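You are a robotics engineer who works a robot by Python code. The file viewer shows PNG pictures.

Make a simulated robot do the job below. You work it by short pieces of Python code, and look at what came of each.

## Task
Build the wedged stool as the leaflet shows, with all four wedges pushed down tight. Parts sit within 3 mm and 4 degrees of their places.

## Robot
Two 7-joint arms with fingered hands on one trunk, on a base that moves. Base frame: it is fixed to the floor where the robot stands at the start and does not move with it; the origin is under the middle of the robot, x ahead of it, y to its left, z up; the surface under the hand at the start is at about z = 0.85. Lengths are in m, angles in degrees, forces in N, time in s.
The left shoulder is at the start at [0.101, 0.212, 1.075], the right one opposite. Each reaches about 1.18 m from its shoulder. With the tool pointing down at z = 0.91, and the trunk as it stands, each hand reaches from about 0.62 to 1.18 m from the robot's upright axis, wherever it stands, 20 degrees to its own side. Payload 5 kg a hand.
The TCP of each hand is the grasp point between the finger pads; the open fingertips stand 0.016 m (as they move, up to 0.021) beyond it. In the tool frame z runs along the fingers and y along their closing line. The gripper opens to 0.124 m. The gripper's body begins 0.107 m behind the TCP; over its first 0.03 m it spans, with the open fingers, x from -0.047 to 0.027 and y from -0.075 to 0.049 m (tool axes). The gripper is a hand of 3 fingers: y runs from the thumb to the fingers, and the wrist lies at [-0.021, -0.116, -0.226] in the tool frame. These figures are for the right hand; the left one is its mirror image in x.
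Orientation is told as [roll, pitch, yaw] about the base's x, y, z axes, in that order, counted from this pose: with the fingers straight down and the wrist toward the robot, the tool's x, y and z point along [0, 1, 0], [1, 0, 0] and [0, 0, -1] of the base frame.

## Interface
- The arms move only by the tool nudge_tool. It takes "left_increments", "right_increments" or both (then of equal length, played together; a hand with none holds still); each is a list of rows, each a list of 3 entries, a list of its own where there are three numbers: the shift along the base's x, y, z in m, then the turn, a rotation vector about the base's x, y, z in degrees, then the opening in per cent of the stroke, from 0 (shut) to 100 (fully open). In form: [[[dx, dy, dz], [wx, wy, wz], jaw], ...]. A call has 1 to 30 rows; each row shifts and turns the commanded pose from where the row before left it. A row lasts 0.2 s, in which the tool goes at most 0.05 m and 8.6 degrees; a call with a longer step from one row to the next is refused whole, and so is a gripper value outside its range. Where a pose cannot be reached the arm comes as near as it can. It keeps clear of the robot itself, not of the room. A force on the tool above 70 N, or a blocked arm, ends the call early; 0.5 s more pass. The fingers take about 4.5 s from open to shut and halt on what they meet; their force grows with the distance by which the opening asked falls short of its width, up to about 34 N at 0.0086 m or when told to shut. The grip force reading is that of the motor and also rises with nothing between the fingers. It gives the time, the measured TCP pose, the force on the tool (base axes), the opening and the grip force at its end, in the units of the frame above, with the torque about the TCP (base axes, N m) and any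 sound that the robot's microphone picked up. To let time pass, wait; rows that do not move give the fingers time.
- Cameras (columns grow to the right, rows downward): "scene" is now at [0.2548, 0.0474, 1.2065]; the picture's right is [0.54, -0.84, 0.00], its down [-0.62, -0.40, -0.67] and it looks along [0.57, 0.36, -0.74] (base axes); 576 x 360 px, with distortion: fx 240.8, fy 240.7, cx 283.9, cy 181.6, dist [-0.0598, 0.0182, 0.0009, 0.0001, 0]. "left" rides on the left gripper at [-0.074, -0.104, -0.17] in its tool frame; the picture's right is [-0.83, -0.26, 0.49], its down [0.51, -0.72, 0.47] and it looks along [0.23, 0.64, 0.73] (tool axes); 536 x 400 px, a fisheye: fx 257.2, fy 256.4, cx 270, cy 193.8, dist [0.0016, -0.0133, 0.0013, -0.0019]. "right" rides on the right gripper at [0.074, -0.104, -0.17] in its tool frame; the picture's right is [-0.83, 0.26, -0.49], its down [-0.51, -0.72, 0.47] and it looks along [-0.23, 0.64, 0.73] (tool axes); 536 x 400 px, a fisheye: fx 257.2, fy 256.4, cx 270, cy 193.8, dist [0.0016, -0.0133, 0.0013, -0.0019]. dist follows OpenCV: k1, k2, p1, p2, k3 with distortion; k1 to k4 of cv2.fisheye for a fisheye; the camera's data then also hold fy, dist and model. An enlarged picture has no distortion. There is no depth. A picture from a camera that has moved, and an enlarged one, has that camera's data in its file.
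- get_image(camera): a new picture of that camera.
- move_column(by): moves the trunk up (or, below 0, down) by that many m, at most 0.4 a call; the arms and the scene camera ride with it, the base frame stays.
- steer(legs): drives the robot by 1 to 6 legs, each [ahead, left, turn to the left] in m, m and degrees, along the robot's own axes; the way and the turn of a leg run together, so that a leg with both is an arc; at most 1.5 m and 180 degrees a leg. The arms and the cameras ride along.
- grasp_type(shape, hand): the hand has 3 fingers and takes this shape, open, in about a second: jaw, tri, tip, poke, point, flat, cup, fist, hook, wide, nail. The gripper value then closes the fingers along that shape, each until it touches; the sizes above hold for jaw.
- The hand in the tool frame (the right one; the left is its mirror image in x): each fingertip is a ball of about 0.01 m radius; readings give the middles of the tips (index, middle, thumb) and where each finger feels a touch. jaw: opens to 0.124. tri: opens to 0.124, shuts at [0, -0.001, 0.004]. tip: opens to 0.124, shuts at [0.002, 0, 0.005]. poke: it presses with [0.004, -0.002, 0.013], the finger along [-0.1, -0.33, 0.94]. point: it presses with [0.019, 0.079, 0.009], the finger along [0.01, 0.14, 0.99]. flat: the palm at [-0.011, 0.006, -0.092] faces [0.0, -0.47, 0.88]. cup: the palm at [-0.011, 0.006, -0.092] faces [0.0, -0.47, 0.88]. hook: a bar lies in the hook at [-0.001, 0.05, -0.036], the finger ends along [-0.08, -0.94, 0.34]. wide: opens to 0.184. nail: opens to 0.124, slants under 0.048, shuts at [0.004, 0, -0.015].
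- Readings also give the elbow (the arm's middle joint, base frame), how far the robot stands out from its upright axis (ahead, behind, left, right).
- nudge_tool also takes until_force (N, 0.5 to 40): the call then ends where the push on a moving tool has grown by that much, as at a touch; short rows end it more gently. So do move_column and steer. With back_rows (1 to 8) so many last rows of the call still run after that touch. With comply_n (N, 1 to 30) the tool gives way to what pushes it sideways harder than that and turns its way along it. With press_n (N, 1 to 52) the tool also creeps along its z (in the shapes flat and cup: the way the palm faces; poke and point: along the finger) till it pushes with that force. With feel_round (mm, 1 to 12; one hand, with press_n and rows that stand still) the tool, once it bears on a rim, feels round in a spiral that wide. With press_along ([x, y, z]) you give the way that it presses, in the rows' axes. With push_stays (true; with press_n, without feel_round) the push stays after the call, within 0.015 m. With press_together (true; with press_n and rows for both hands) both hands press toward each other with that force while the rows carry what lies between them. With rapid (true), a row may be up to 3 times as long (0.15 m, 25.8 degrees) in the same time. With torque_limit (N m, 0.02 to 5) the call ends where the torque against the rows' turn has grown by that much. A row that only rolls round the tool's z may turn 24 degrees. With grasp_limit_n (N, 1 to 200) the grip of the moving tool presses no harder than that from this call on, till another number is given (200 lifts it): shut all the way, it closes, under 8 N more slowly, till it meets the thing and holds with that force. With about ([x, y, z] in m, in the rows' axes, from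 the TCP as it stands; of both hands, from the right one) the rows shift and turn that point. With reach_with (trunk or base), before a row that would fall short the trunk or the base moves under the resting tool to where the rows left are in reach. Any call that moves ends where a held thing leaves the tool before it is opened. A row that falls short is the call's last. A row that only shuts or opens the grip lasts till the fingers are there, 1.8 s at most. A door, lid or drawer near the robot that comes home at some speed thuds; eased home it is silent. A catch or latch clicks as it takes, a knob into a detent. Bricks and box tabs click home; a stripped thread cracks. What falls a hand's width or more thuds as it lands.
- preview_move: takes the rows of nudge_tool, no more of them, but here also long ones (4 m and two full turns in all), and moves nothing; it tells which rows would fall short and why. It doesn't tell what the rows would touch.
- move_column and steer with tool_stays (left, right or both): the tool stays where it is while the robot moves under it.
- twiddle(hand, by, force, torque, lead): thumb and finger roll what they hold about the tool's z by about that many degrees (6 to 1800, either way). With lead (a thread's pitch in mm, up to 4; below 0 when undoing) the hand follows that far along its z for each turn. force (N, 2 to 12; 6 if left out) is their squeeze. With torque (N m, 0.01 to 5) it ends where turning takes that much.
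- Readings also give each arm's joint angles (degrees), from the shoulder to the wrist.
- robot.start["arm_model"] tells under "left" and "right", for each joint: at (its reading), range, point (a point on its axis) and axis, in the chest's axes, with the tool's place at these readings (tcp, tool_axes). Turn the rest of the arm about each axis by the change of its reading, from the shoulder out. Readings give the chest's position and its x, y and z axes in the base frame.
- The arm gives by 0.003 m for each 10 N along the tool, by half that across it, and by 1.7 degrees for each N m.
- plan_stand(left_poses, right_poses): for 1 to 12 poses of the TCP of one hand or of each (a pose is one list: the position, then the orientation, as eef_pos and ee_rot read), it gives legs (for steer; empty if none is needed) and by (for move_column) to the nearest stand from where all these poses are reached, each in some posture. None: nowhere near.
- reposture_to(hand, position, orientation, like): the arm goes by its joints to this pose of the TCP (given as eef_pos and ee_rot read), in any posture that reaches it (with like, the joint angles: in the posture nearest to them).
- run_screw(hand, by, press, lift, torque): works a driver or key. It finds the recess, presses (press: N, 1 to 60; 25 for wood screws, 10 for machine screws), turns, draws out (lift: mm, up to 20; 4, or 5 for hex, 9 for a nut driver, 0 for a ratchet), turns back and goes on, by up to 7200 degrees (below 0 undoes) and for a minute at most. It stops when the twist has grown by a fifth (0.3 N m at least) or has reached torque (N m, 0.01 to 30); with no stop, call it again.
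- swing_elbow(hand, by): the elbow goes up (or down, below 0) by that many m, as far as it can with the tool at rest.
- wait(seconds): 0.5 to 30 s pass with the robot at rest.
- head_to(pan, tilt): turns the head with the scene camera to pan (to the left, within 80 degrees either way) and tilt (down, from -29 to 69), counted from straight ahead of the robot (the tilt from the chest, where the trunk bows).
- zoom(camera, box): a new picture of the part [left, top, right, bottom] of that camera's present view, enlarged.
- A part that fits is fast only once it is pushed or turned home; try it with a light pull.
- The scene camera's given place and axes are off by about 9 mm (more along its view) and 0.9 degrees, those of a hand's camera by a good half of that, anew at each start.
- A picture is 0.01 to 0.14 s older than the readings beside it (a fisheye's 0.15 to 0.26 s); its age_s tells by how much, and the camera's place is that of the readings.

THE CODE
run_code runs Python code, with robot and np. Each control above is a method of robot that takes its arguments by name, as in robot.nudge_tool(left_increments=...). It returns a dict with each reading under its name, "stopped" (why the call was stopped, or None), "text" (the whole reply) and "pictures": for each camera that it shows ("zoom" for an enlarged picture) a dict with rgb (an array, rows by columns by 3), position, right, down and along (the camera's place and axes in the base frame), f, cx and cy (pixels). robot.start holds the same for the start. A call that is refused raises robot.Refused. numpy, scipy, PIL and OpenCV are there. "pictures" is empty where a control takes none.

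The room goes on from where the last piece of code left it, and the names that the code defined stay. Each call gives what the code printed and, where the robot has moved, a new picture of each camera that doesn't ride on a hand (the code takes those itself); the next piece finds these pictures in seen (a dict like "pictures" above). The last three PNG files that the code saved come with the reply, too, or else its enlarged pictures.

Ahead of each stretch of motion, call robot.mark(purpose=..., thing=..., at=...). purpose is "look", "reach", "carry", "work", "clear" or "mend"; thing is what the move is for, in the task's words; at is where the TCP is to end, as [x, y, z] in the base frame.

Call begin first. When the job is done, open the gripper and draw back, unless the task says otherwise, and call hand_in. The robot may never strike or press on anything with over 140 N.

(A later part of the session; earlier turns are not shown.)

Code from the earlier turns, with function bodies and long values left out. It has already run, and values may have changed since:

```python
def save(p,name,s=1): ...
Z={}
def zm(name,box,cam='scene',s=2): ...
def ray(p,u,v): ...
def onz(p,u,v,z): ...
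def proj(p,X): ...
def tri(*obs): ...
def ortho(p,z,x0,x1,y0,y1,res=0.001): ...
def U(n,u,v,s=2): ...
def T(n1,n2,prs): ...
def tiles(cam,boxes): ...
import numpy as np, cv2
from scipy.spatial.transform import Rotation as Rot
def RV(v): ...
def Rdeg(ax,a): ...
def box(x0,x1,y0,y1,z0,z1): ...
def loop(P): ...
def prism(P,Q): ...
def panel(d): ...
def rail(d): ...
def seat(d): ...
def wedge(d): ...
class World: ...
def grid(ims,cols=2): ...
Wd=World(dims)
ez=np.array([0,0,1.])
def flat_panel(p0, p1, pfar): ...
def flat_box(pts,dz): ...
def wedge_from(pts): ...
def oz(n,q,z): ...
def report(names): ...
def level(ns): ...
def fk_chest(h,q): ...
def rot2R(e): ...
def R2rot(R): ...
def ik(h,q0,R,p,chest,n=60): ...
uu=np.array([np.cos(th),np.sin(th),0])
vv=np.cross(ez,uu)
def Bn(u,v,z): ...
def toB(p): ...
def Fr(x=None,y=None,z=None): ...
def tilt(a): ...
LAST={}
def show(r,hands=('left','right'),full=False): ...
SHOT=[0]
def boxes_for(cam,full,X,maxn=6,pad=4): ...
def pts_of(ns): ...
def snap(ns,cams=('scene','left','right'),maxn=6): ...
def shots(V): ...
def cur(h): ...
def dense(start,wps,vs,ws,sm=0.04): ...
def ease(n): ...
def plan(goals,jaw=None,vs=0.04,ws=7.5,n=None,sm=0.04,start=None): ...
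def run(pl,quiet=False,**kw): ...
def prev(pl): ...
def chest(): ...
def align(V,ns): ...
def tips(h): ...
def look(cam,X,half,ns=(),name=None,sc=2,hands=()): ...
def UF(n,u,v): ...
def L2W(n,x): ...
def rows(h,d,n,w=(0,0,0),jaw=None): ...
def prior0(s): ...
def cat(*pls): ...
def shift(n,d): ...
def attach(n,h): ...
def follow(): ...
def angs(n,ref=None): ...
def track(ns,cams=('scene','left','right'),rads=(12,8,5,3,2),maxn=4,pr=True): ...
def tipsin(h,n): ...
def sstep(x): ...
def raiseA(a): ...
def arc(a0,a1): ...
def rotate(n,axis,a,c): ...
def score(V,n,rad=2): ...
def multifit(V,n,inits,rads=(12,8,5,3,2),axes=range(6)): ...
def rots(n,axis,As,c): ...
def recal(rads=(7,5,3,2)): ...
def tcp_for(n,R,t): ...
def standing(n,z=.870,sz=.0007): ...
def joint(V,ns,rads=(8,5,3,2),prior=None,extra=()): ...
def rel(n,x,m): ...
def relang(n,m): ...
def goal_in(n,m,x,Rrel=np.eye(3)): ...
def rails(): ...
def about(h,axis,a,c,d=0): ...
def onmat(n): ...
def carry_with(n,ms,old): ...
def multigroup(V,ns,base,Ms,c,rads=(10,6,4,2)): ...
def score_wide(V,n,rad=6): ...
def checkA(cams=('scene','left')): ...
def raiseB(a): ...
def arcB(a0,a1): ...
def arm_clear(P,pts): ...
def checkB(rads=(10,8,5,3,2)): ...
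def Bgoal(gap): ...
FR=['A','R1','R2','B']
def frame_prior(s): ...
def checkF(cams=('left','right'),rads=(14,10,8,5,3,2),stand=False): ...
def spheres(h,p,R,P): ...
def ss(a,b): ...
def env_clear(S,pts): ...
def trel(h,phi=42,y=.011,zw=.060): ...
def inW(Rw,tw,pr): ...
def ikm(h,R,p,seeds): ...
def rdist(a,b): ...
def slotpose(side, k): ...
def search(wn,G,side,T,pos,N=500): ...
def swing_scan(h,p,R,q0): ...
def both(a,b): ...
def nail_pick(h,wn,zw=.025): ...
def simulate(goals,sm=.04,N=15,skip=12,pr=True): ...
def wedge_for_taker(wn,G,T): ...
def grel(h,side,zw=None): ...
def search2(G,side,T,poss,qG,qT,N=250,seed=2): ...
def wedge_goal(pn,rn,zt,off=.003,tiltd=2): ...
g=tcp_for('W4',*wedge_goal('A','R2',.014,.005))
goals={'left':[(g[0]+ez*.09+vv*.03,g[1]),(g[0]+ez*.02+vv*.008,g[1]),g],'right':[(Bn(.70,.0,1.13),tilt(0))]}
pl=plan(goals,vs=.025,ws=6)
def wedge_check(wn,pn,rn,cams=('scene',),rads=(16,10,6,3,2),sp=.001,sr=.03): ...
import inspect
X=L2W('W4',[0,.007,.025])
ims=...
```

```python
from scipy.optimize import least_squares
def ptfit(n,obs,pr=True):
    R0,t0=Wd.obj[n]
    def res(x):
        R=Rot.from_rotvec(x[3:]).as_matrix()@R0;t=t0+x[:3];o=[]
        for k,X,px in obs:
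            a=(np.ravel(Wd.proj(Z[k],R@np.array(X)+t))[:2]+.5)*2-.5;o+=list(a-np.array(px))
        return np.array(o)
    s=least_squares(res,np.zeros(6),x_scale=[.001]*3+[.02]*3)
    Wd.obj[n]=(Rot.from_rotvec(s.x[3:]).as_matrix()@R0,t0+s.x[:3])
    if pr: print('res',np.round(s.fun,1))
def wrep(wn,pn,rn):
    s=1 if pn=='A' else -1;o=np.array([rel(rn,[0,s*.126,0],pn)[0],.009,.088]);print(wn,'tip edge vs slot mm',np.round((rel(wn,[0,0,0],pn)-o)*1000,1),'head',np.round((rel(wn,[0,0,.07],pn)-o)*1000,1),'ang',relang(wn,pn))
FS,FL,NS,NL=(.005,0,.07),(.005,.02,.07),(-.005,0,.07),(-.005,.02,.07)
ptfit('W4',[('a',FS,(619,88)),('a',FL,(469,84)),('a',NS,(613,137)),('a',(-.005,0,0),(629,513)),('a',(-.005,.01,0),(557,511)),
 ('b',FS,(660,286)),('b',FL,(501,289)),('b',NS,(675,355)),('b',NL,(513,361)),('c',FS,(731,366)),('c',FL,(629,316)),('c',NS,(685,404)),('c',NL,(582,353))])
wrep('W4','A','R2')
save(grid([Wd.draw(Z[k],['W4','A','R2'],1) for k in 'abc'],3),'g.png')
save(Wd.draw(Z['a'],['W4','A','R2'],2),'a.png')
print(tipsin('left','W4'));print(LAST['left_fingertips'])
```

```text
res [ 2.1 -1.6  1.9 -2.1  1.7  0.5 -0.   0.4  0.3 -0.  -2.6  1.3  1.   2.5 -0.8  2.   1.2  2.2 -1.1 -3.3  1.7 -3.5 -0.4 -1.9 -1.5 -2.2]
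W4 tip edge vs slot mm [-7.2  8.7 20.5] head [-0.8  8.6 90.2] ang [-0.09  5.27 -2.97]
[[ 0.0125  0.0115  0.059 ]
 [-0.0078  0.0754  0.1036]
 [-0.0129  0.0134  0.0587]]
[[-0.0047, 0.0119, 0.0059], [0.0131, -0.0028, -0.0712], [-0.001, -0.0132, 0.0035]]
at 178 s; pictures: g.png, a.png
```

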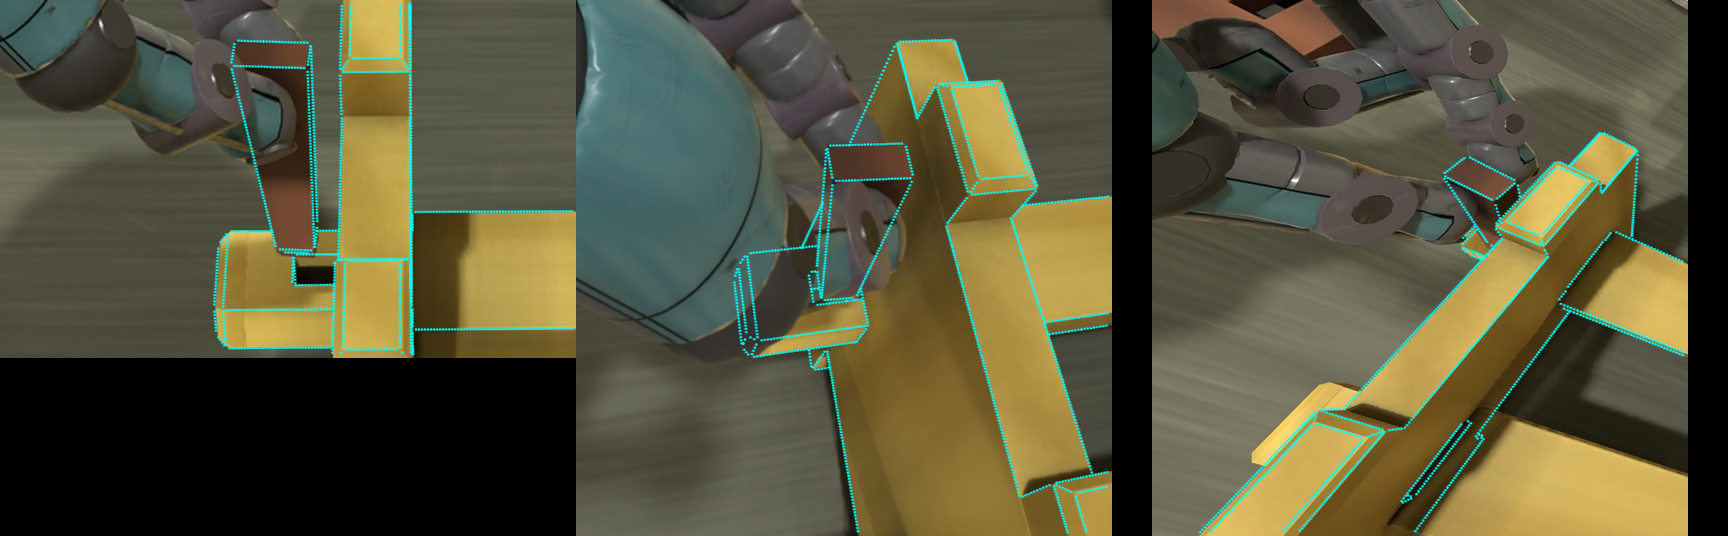

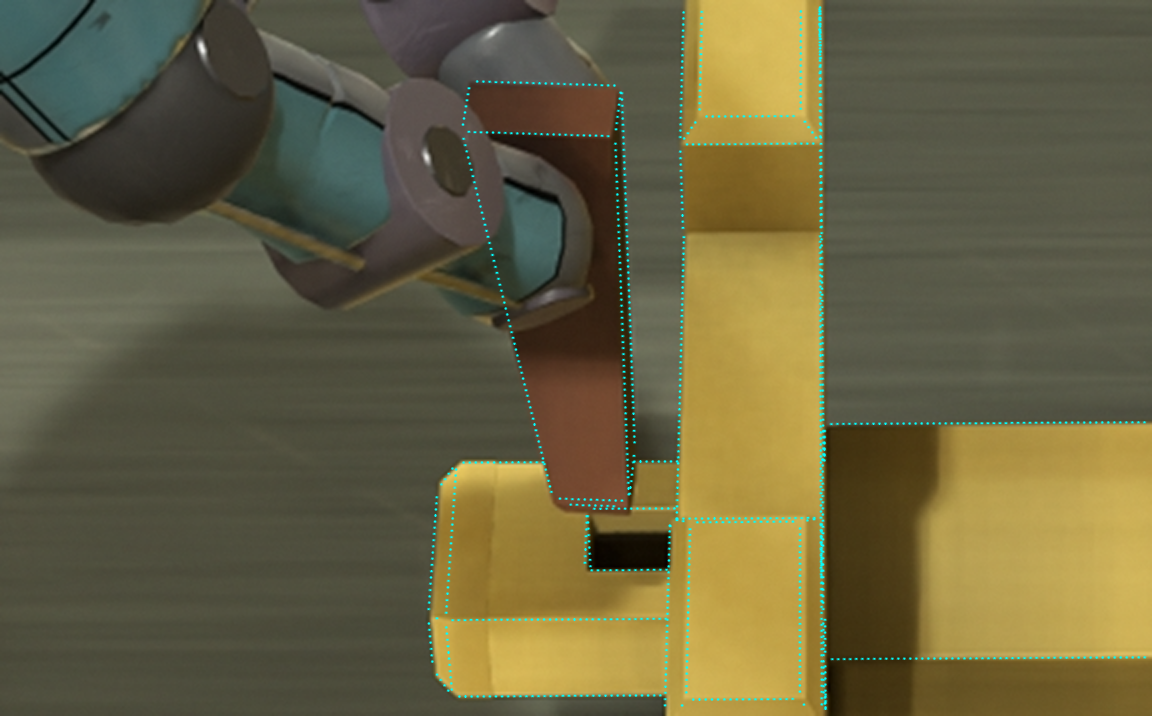

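```python
attach('W4','left')
V=wedge_check('W4','A','R2',cams=('scene','left','right'),rads=(5,3,2),sp=.002,sr=.05)
wrep('W4','A','R2');attach('W4','left')
save(Wd.draw(V[0],['W4','A','R2'],2),'a.png')
g=tcp_for('W4',*wedge_goal('A','R2',.004));print(toB(g[0]),R2rot(g[1]));simulate({'left':[g]})
```

```text
n 289 med 0.506 in1 0.806
W4 tip edge vs slot mm [-8.5  9.  21.1] ang [ 0.08  6.07 -3.74]
W4 tip edge vs slot mm [-8.5  9.  21.1] head [-1.1  8.7 90.7] ang [ 0.08  6.07 -3.74]
[0.6475 0.1671 1.0211] [-45.1481   0.3809  18.8014]
L err 0.000 fingers 0.014 arm 0.081 table 0.188 leaflet 0.267 | R err 0.000 fingers 0.093 arm 0.133 table 0.201 leaflet 0.273 | hands 0.132 {'left': [49, 54, -56, 126, 33, -47, 93], 'right': [65, 38, -46, 121, 38, -101, 54]}
at 178 s; pictures: g.png, a.png
```

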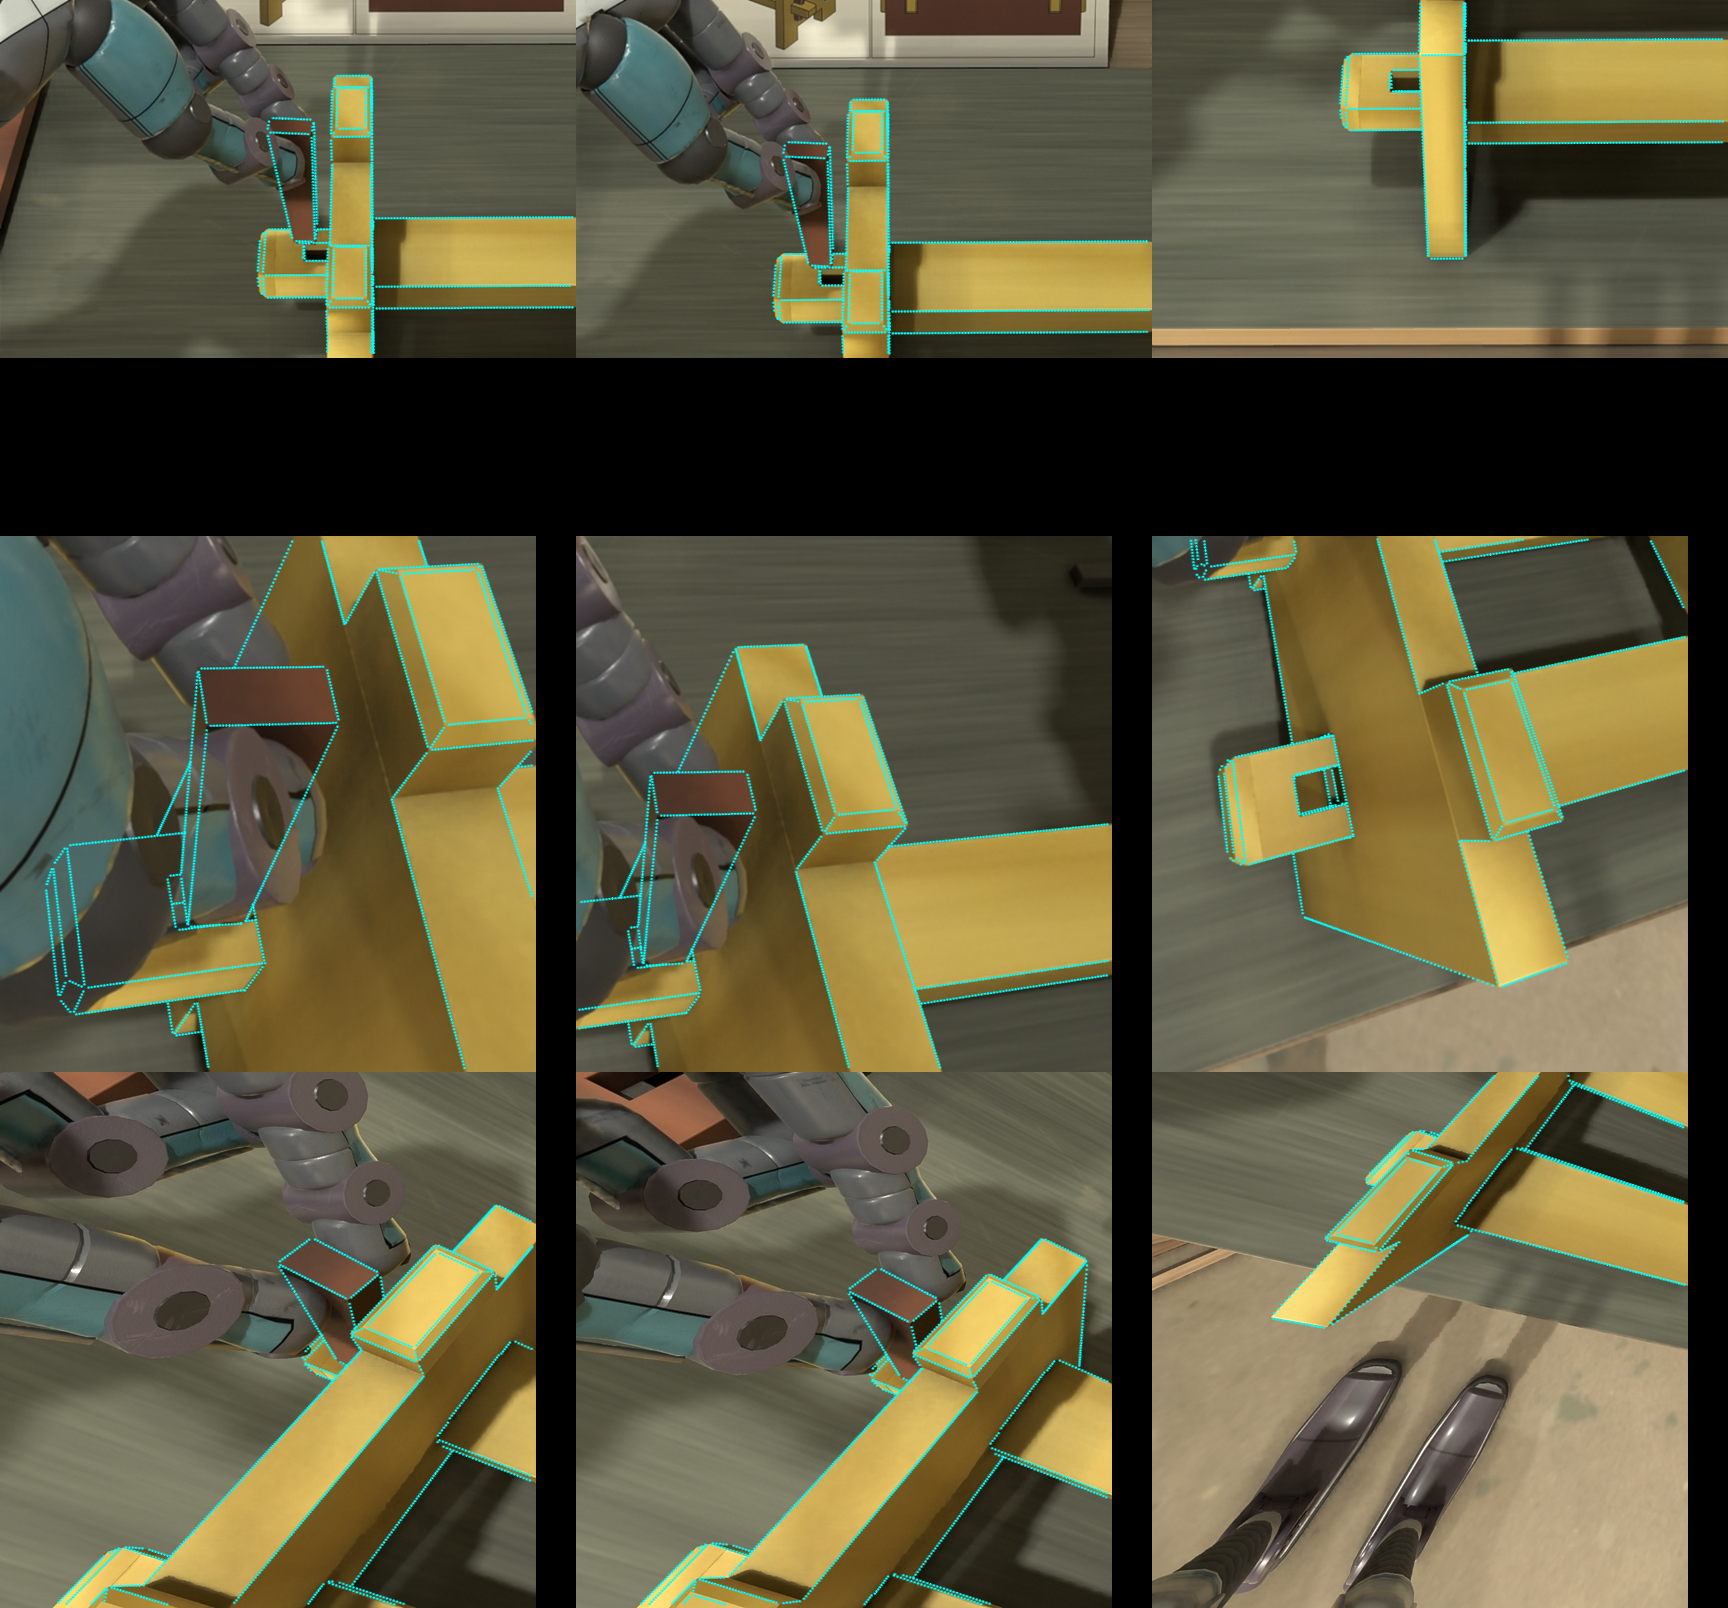

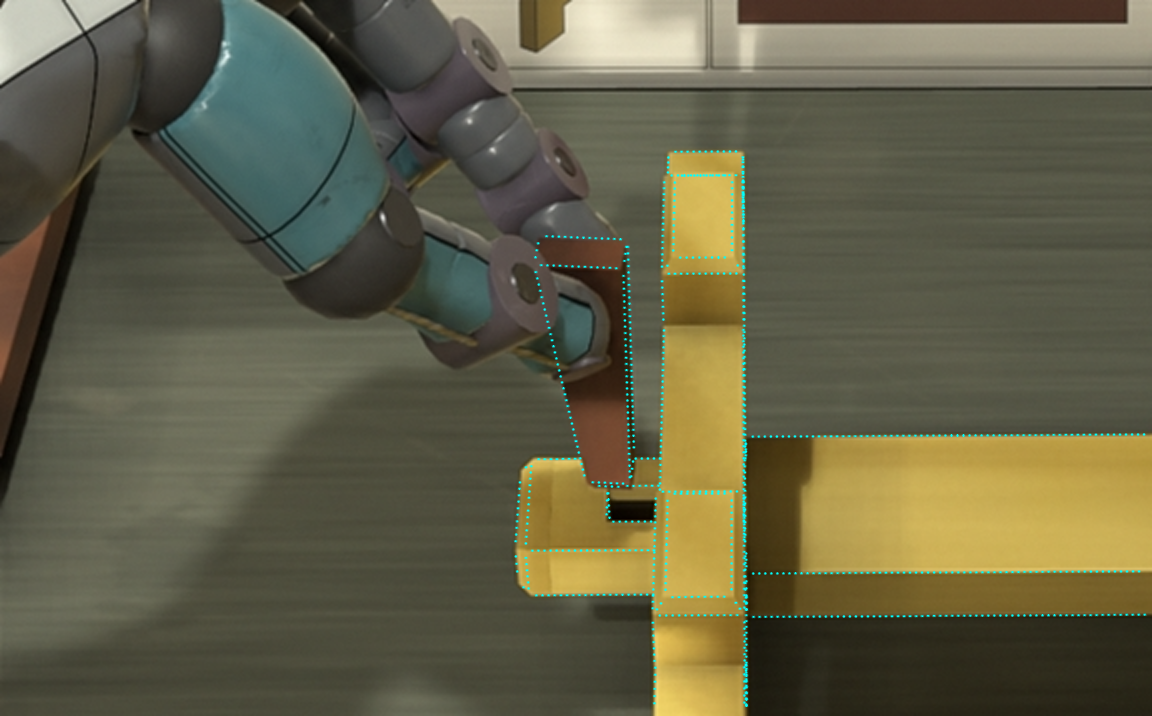

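```python
g=tcp_for('W4',*wedge_goal('A','R2',.004,tiltd=1))
robot.mark(purpose='carry',thing='wedge',at=(g[0]-ez*.045).tolist())
r=run(plan({'left':[g]},vs=.012,ws=3))
V=wedge_check('W4','A','R2',cams=('scene','left'),rads=(8,5,3,2),sp=.002,sr=.05)
wrep('W4','A','R2');attach('W4','left')
look('scene',L2W('W4',[0,.007,.025]),28,ns=['W4','A','R2'],name='a');
```

```text
left uvz [0.6485 0.1641 1.0236] rot [-43.8, 0.3, 18.3] F [ 0.3 -0.8 -0.2] M [ 0.02 -0.02  0.01] gap 0.0053 gf 10.0 q [50.0, 53.2, -56.6, 125.8, 33.4, -48.8, 92.2] elb [0.28 0.7  1.13]
   | left_touch: [[-0.0039, 0.0048, 0.0052], -, [-0.0013, -0.0055, 0.0035]]
   | left joints allow a turn about the tool's z of: [360.0, -110.0]
n 162 med 0.283 in1 0.926
W4 tip edge vs slot mm [1.5 1.9 3.6] ang [-1.18 -0.51 -1.12]
W4 tip edge vs slot mm [1.5 1.9 3.6] head [ 0.9  3.4 73.6] ang [-1.18 -0.51 -1.12]
at 179 s; pictures: scene, g.png, a.png
```

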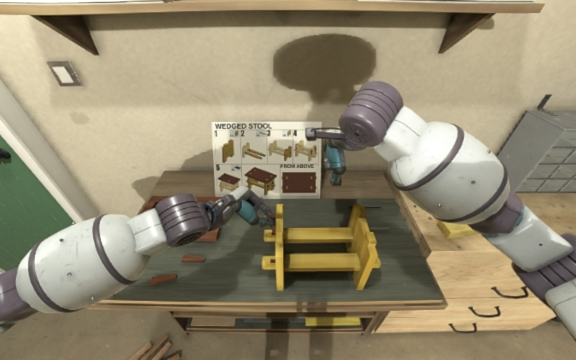

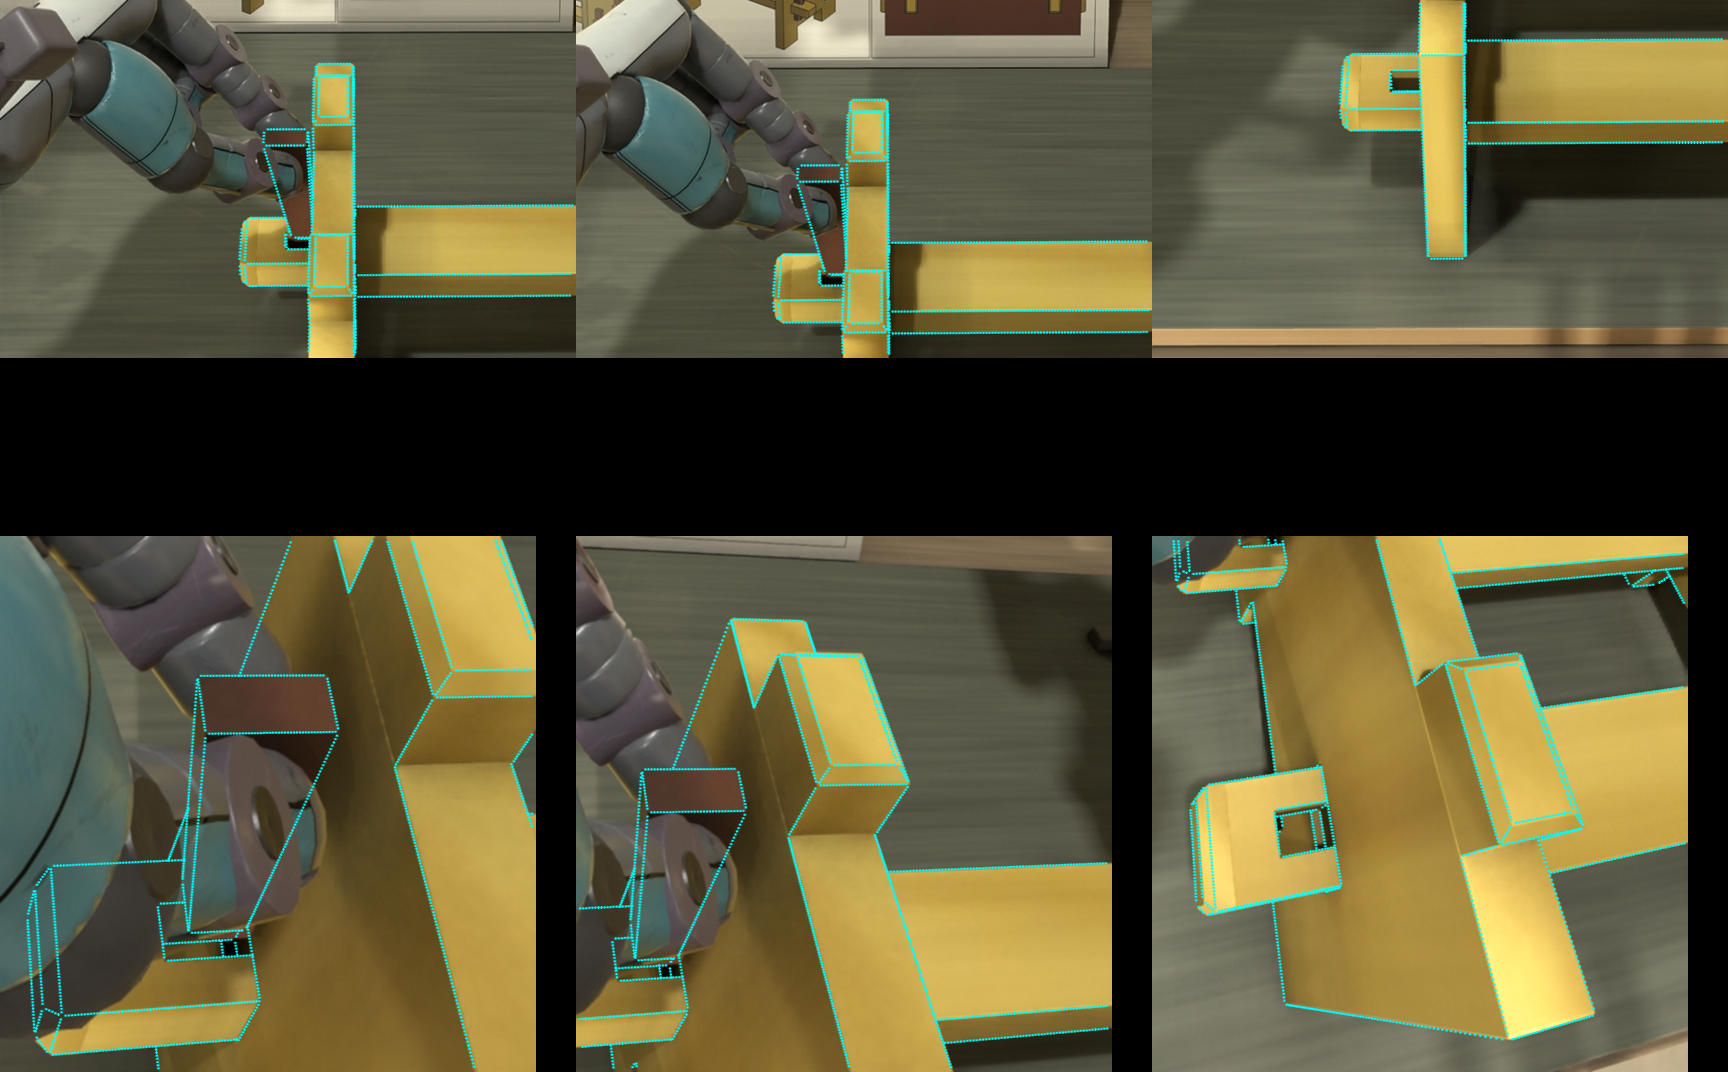

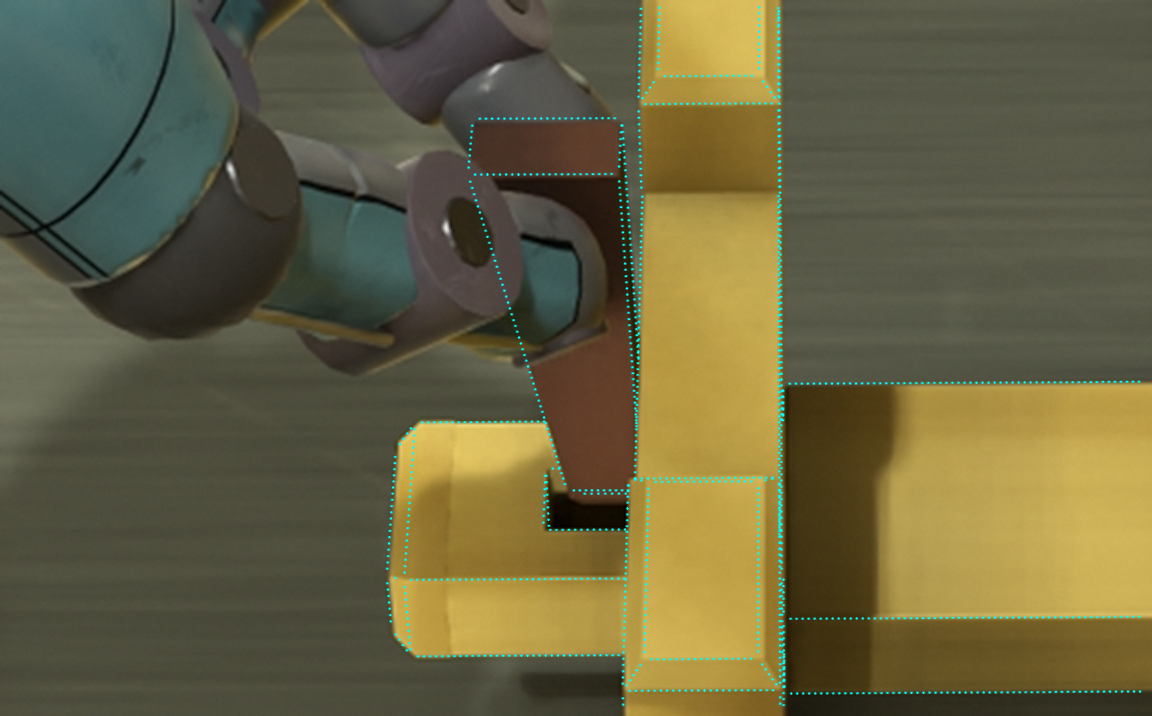

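```python
pl=cat(rows('left',-uu*.0013+vv*.0005,1),rows('left',-ez*.028-vv*.001,7))
r=run(pl,until_force=4)
follow();wrep('W4','A','R2')
look('scene',L2W('W4',[0,.007,.035]),28,ns=['W4','A','R2'],name='a');
```

```text
STOPPED: stopped in row 4 (left hand): the force on the tool changed by as much as was asked; the commanded pose now lies on the row's line, as far along as the tool got
left uvz [0.6468 0.1661 1.018 ] rot [-43.8, 0.2, 18.3] F [ 0.2  0.9 -0.2] M [-0.   -0.01  0.  ] gap 0.0058 gf 10.3 q [49.3, 53.3, -56.5, 125.7, 32.9, -48.4, 92.1] elb [0.28 0.7  1.13]
   | left_touch: [[-0.0022, 0.004, 0.0053], -, [-0.0014, -0.0061, 0.0039]]
   | left joints allow a turn about the tool's z of: [360.0, -110.0]
   | stopped in row 4 (left hand): the force on the tool changed by as much as was asked; the commanded pose now lies on the row's line, as far along as the tool got
W4 tip edge vs slot mm [-0.1  3.9 -2. ] head [-0.8  5.4 68. ] ang [-1.17 -0.61 -1.12]
at 181 s; pictures: scene, a.png
```

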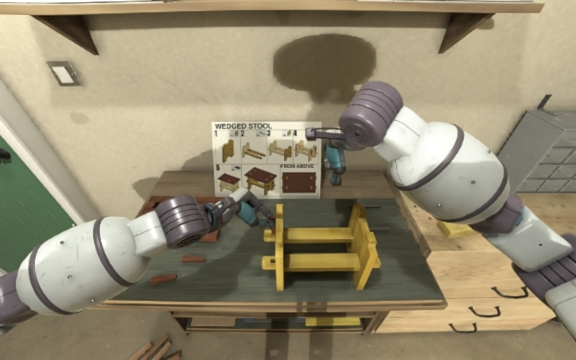

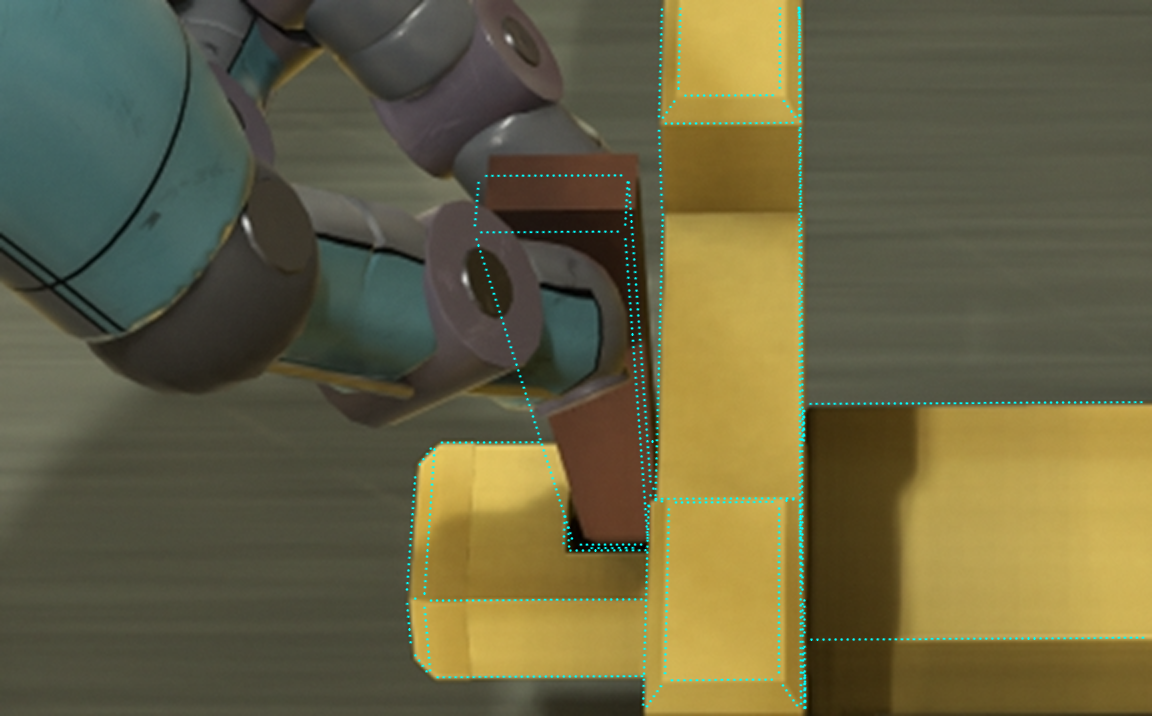

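```python
V=wedge_check('W4','A','R2',cams=('scene','left','right'),rads=(12,8,5,3,2),sp=.004,sr=.05)
wrep('W4','A','R2');attach('W4','left')
look('scene',L2W('W4',[0,.007,.005]),12,ns=[],name='a');look('left',L2W('W4',[0,.007,.0]),25,ns=[],name='b');look('scene',L2W('W1',[0,.007,.01]),12,ns=['W1'],name='c')
print([k for k in Wd.__dict__]);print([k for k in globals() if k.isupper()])
```

```text
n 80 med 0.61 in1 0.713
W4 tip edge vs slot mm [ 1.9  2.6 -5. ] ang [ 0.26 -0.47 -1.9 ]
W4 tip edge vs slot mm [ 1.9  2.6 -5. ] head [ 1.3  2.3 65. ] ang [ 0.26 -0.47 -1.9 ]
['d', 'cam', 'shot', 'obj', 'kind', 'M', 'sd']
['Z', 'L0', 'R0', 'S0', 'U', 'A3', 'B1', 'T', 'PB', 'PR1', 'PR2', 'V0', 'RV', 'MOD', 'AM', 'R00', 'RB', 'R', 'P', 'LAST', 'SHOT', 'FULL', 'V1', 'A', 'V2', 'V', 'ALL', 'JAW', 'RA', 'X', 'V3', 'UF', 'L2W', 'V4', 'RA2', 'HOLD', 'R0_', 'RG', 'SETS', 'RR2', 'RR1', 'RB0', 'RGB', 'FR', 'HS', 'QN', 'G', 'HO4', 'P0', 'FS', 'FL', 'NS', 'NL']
at 181 s; pictures: a.png, b.png, c.png
```

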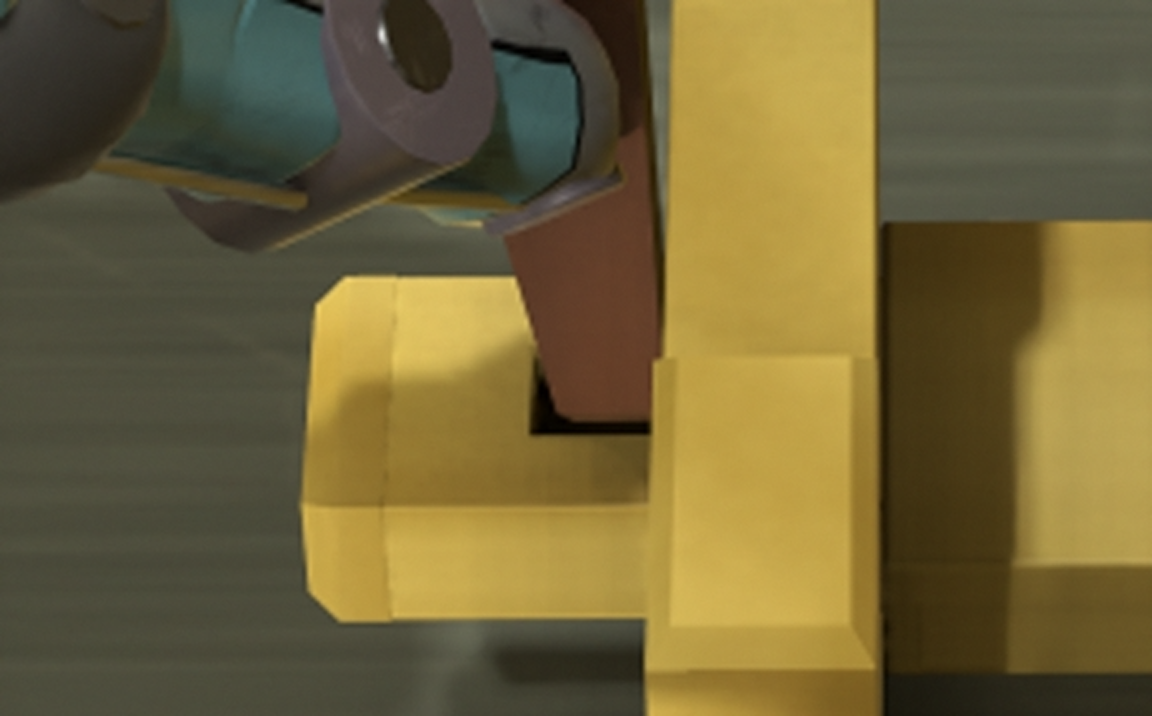

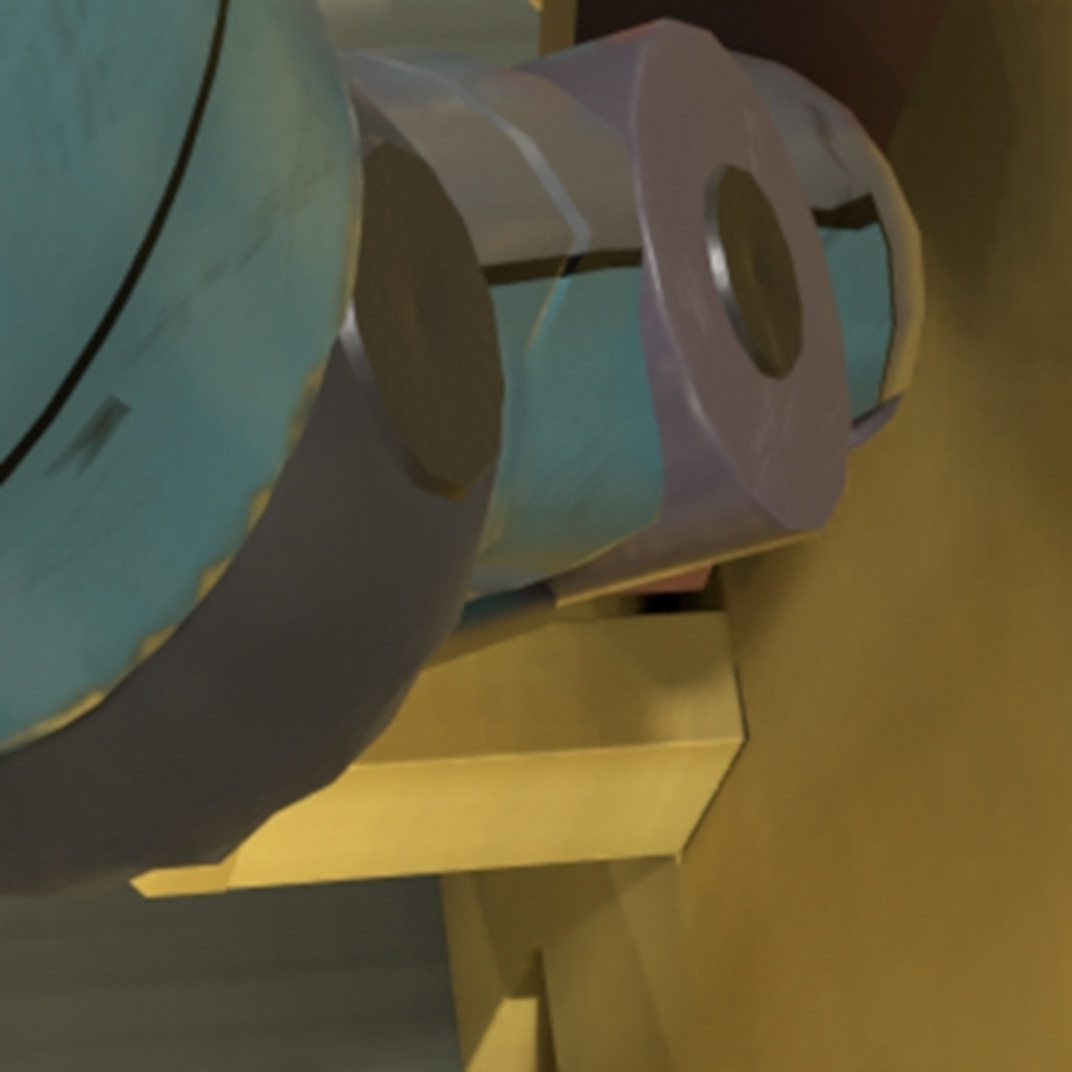

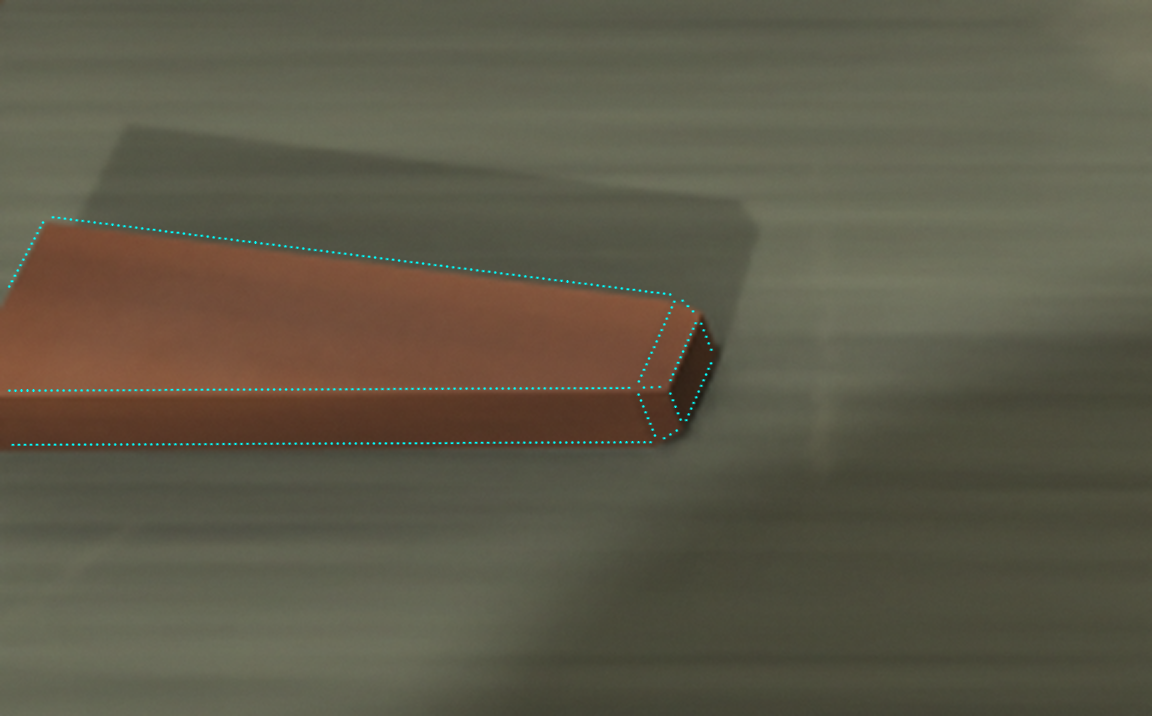

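```python
pl=cat(rows('left',-uu*.0011,1),rows('left',-ez*.006,3),rows('left',-ez*.02-vv*.001,5))
r=run(pl,until_force=6)
follow();wrep('W4','A','R2')
look('scene',L2W('W4',[0,.007,.035]),28,ns=['W4','A','R2'],name='a');
```

```text
STOPPED: stopped in row 6 (left hand): the force on the tool changed by as much as was asked; the commanded pose now lies on the row's line, as far along as the tool got
left uvz [0.6455 0.1659 1.0132] rot [-43.8, 0.2, 18.3] F [-0.9 -0.4  0.1] M [-0.01 -0.01  0.01] gap 0.0025 gf 10.2 q [48.7, 53.2, -56.3, 125.7, 32.5, -48.2, 92.1] elb [0.27 0.7  1.13]
   | left_touch: [[-0.0025, 0.0039, 0.0048], -, [-0.0023, -0.0059, 0.0036]]
   | left joints allow a turn about the tool's z of: [360.0, -110.0]
   | stopped in row 6 (left hand): the force on the tool changed by as much as was asked; the commanded pose now lies on the row's line, as far along as the tool got
W4 tip edge vs slot mm [ 0.6  2.4 -9.8] head [ 0.1  2.  60.2] ang [ 0.26 -0.47 -1.9 ]
at 182 s; pictures: scene, a.png
```

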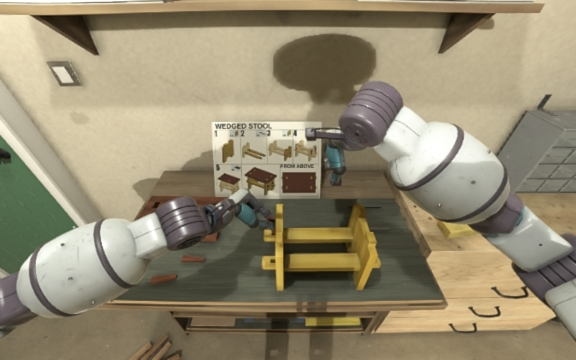

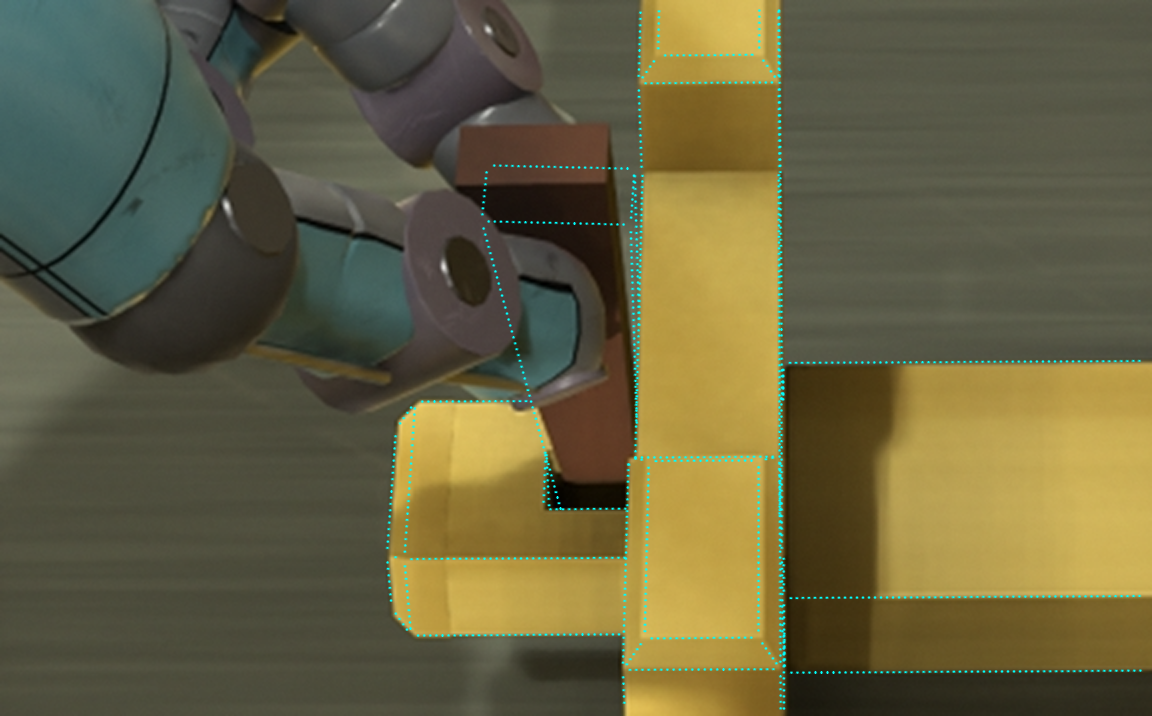

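```python
X=L2W('W4',[0,.007,.045])
ims=[look('scene',X,22,ns=['A','R2'],name='a'),look('left',X,55,ns=['A','R2'],name='b'),look('right',L2W('W4',[0,.007,.07]),40,ns=['A','R2'],name='c')]
```

```text
at 182 s; pictures: a.png, b.png, c.png
```

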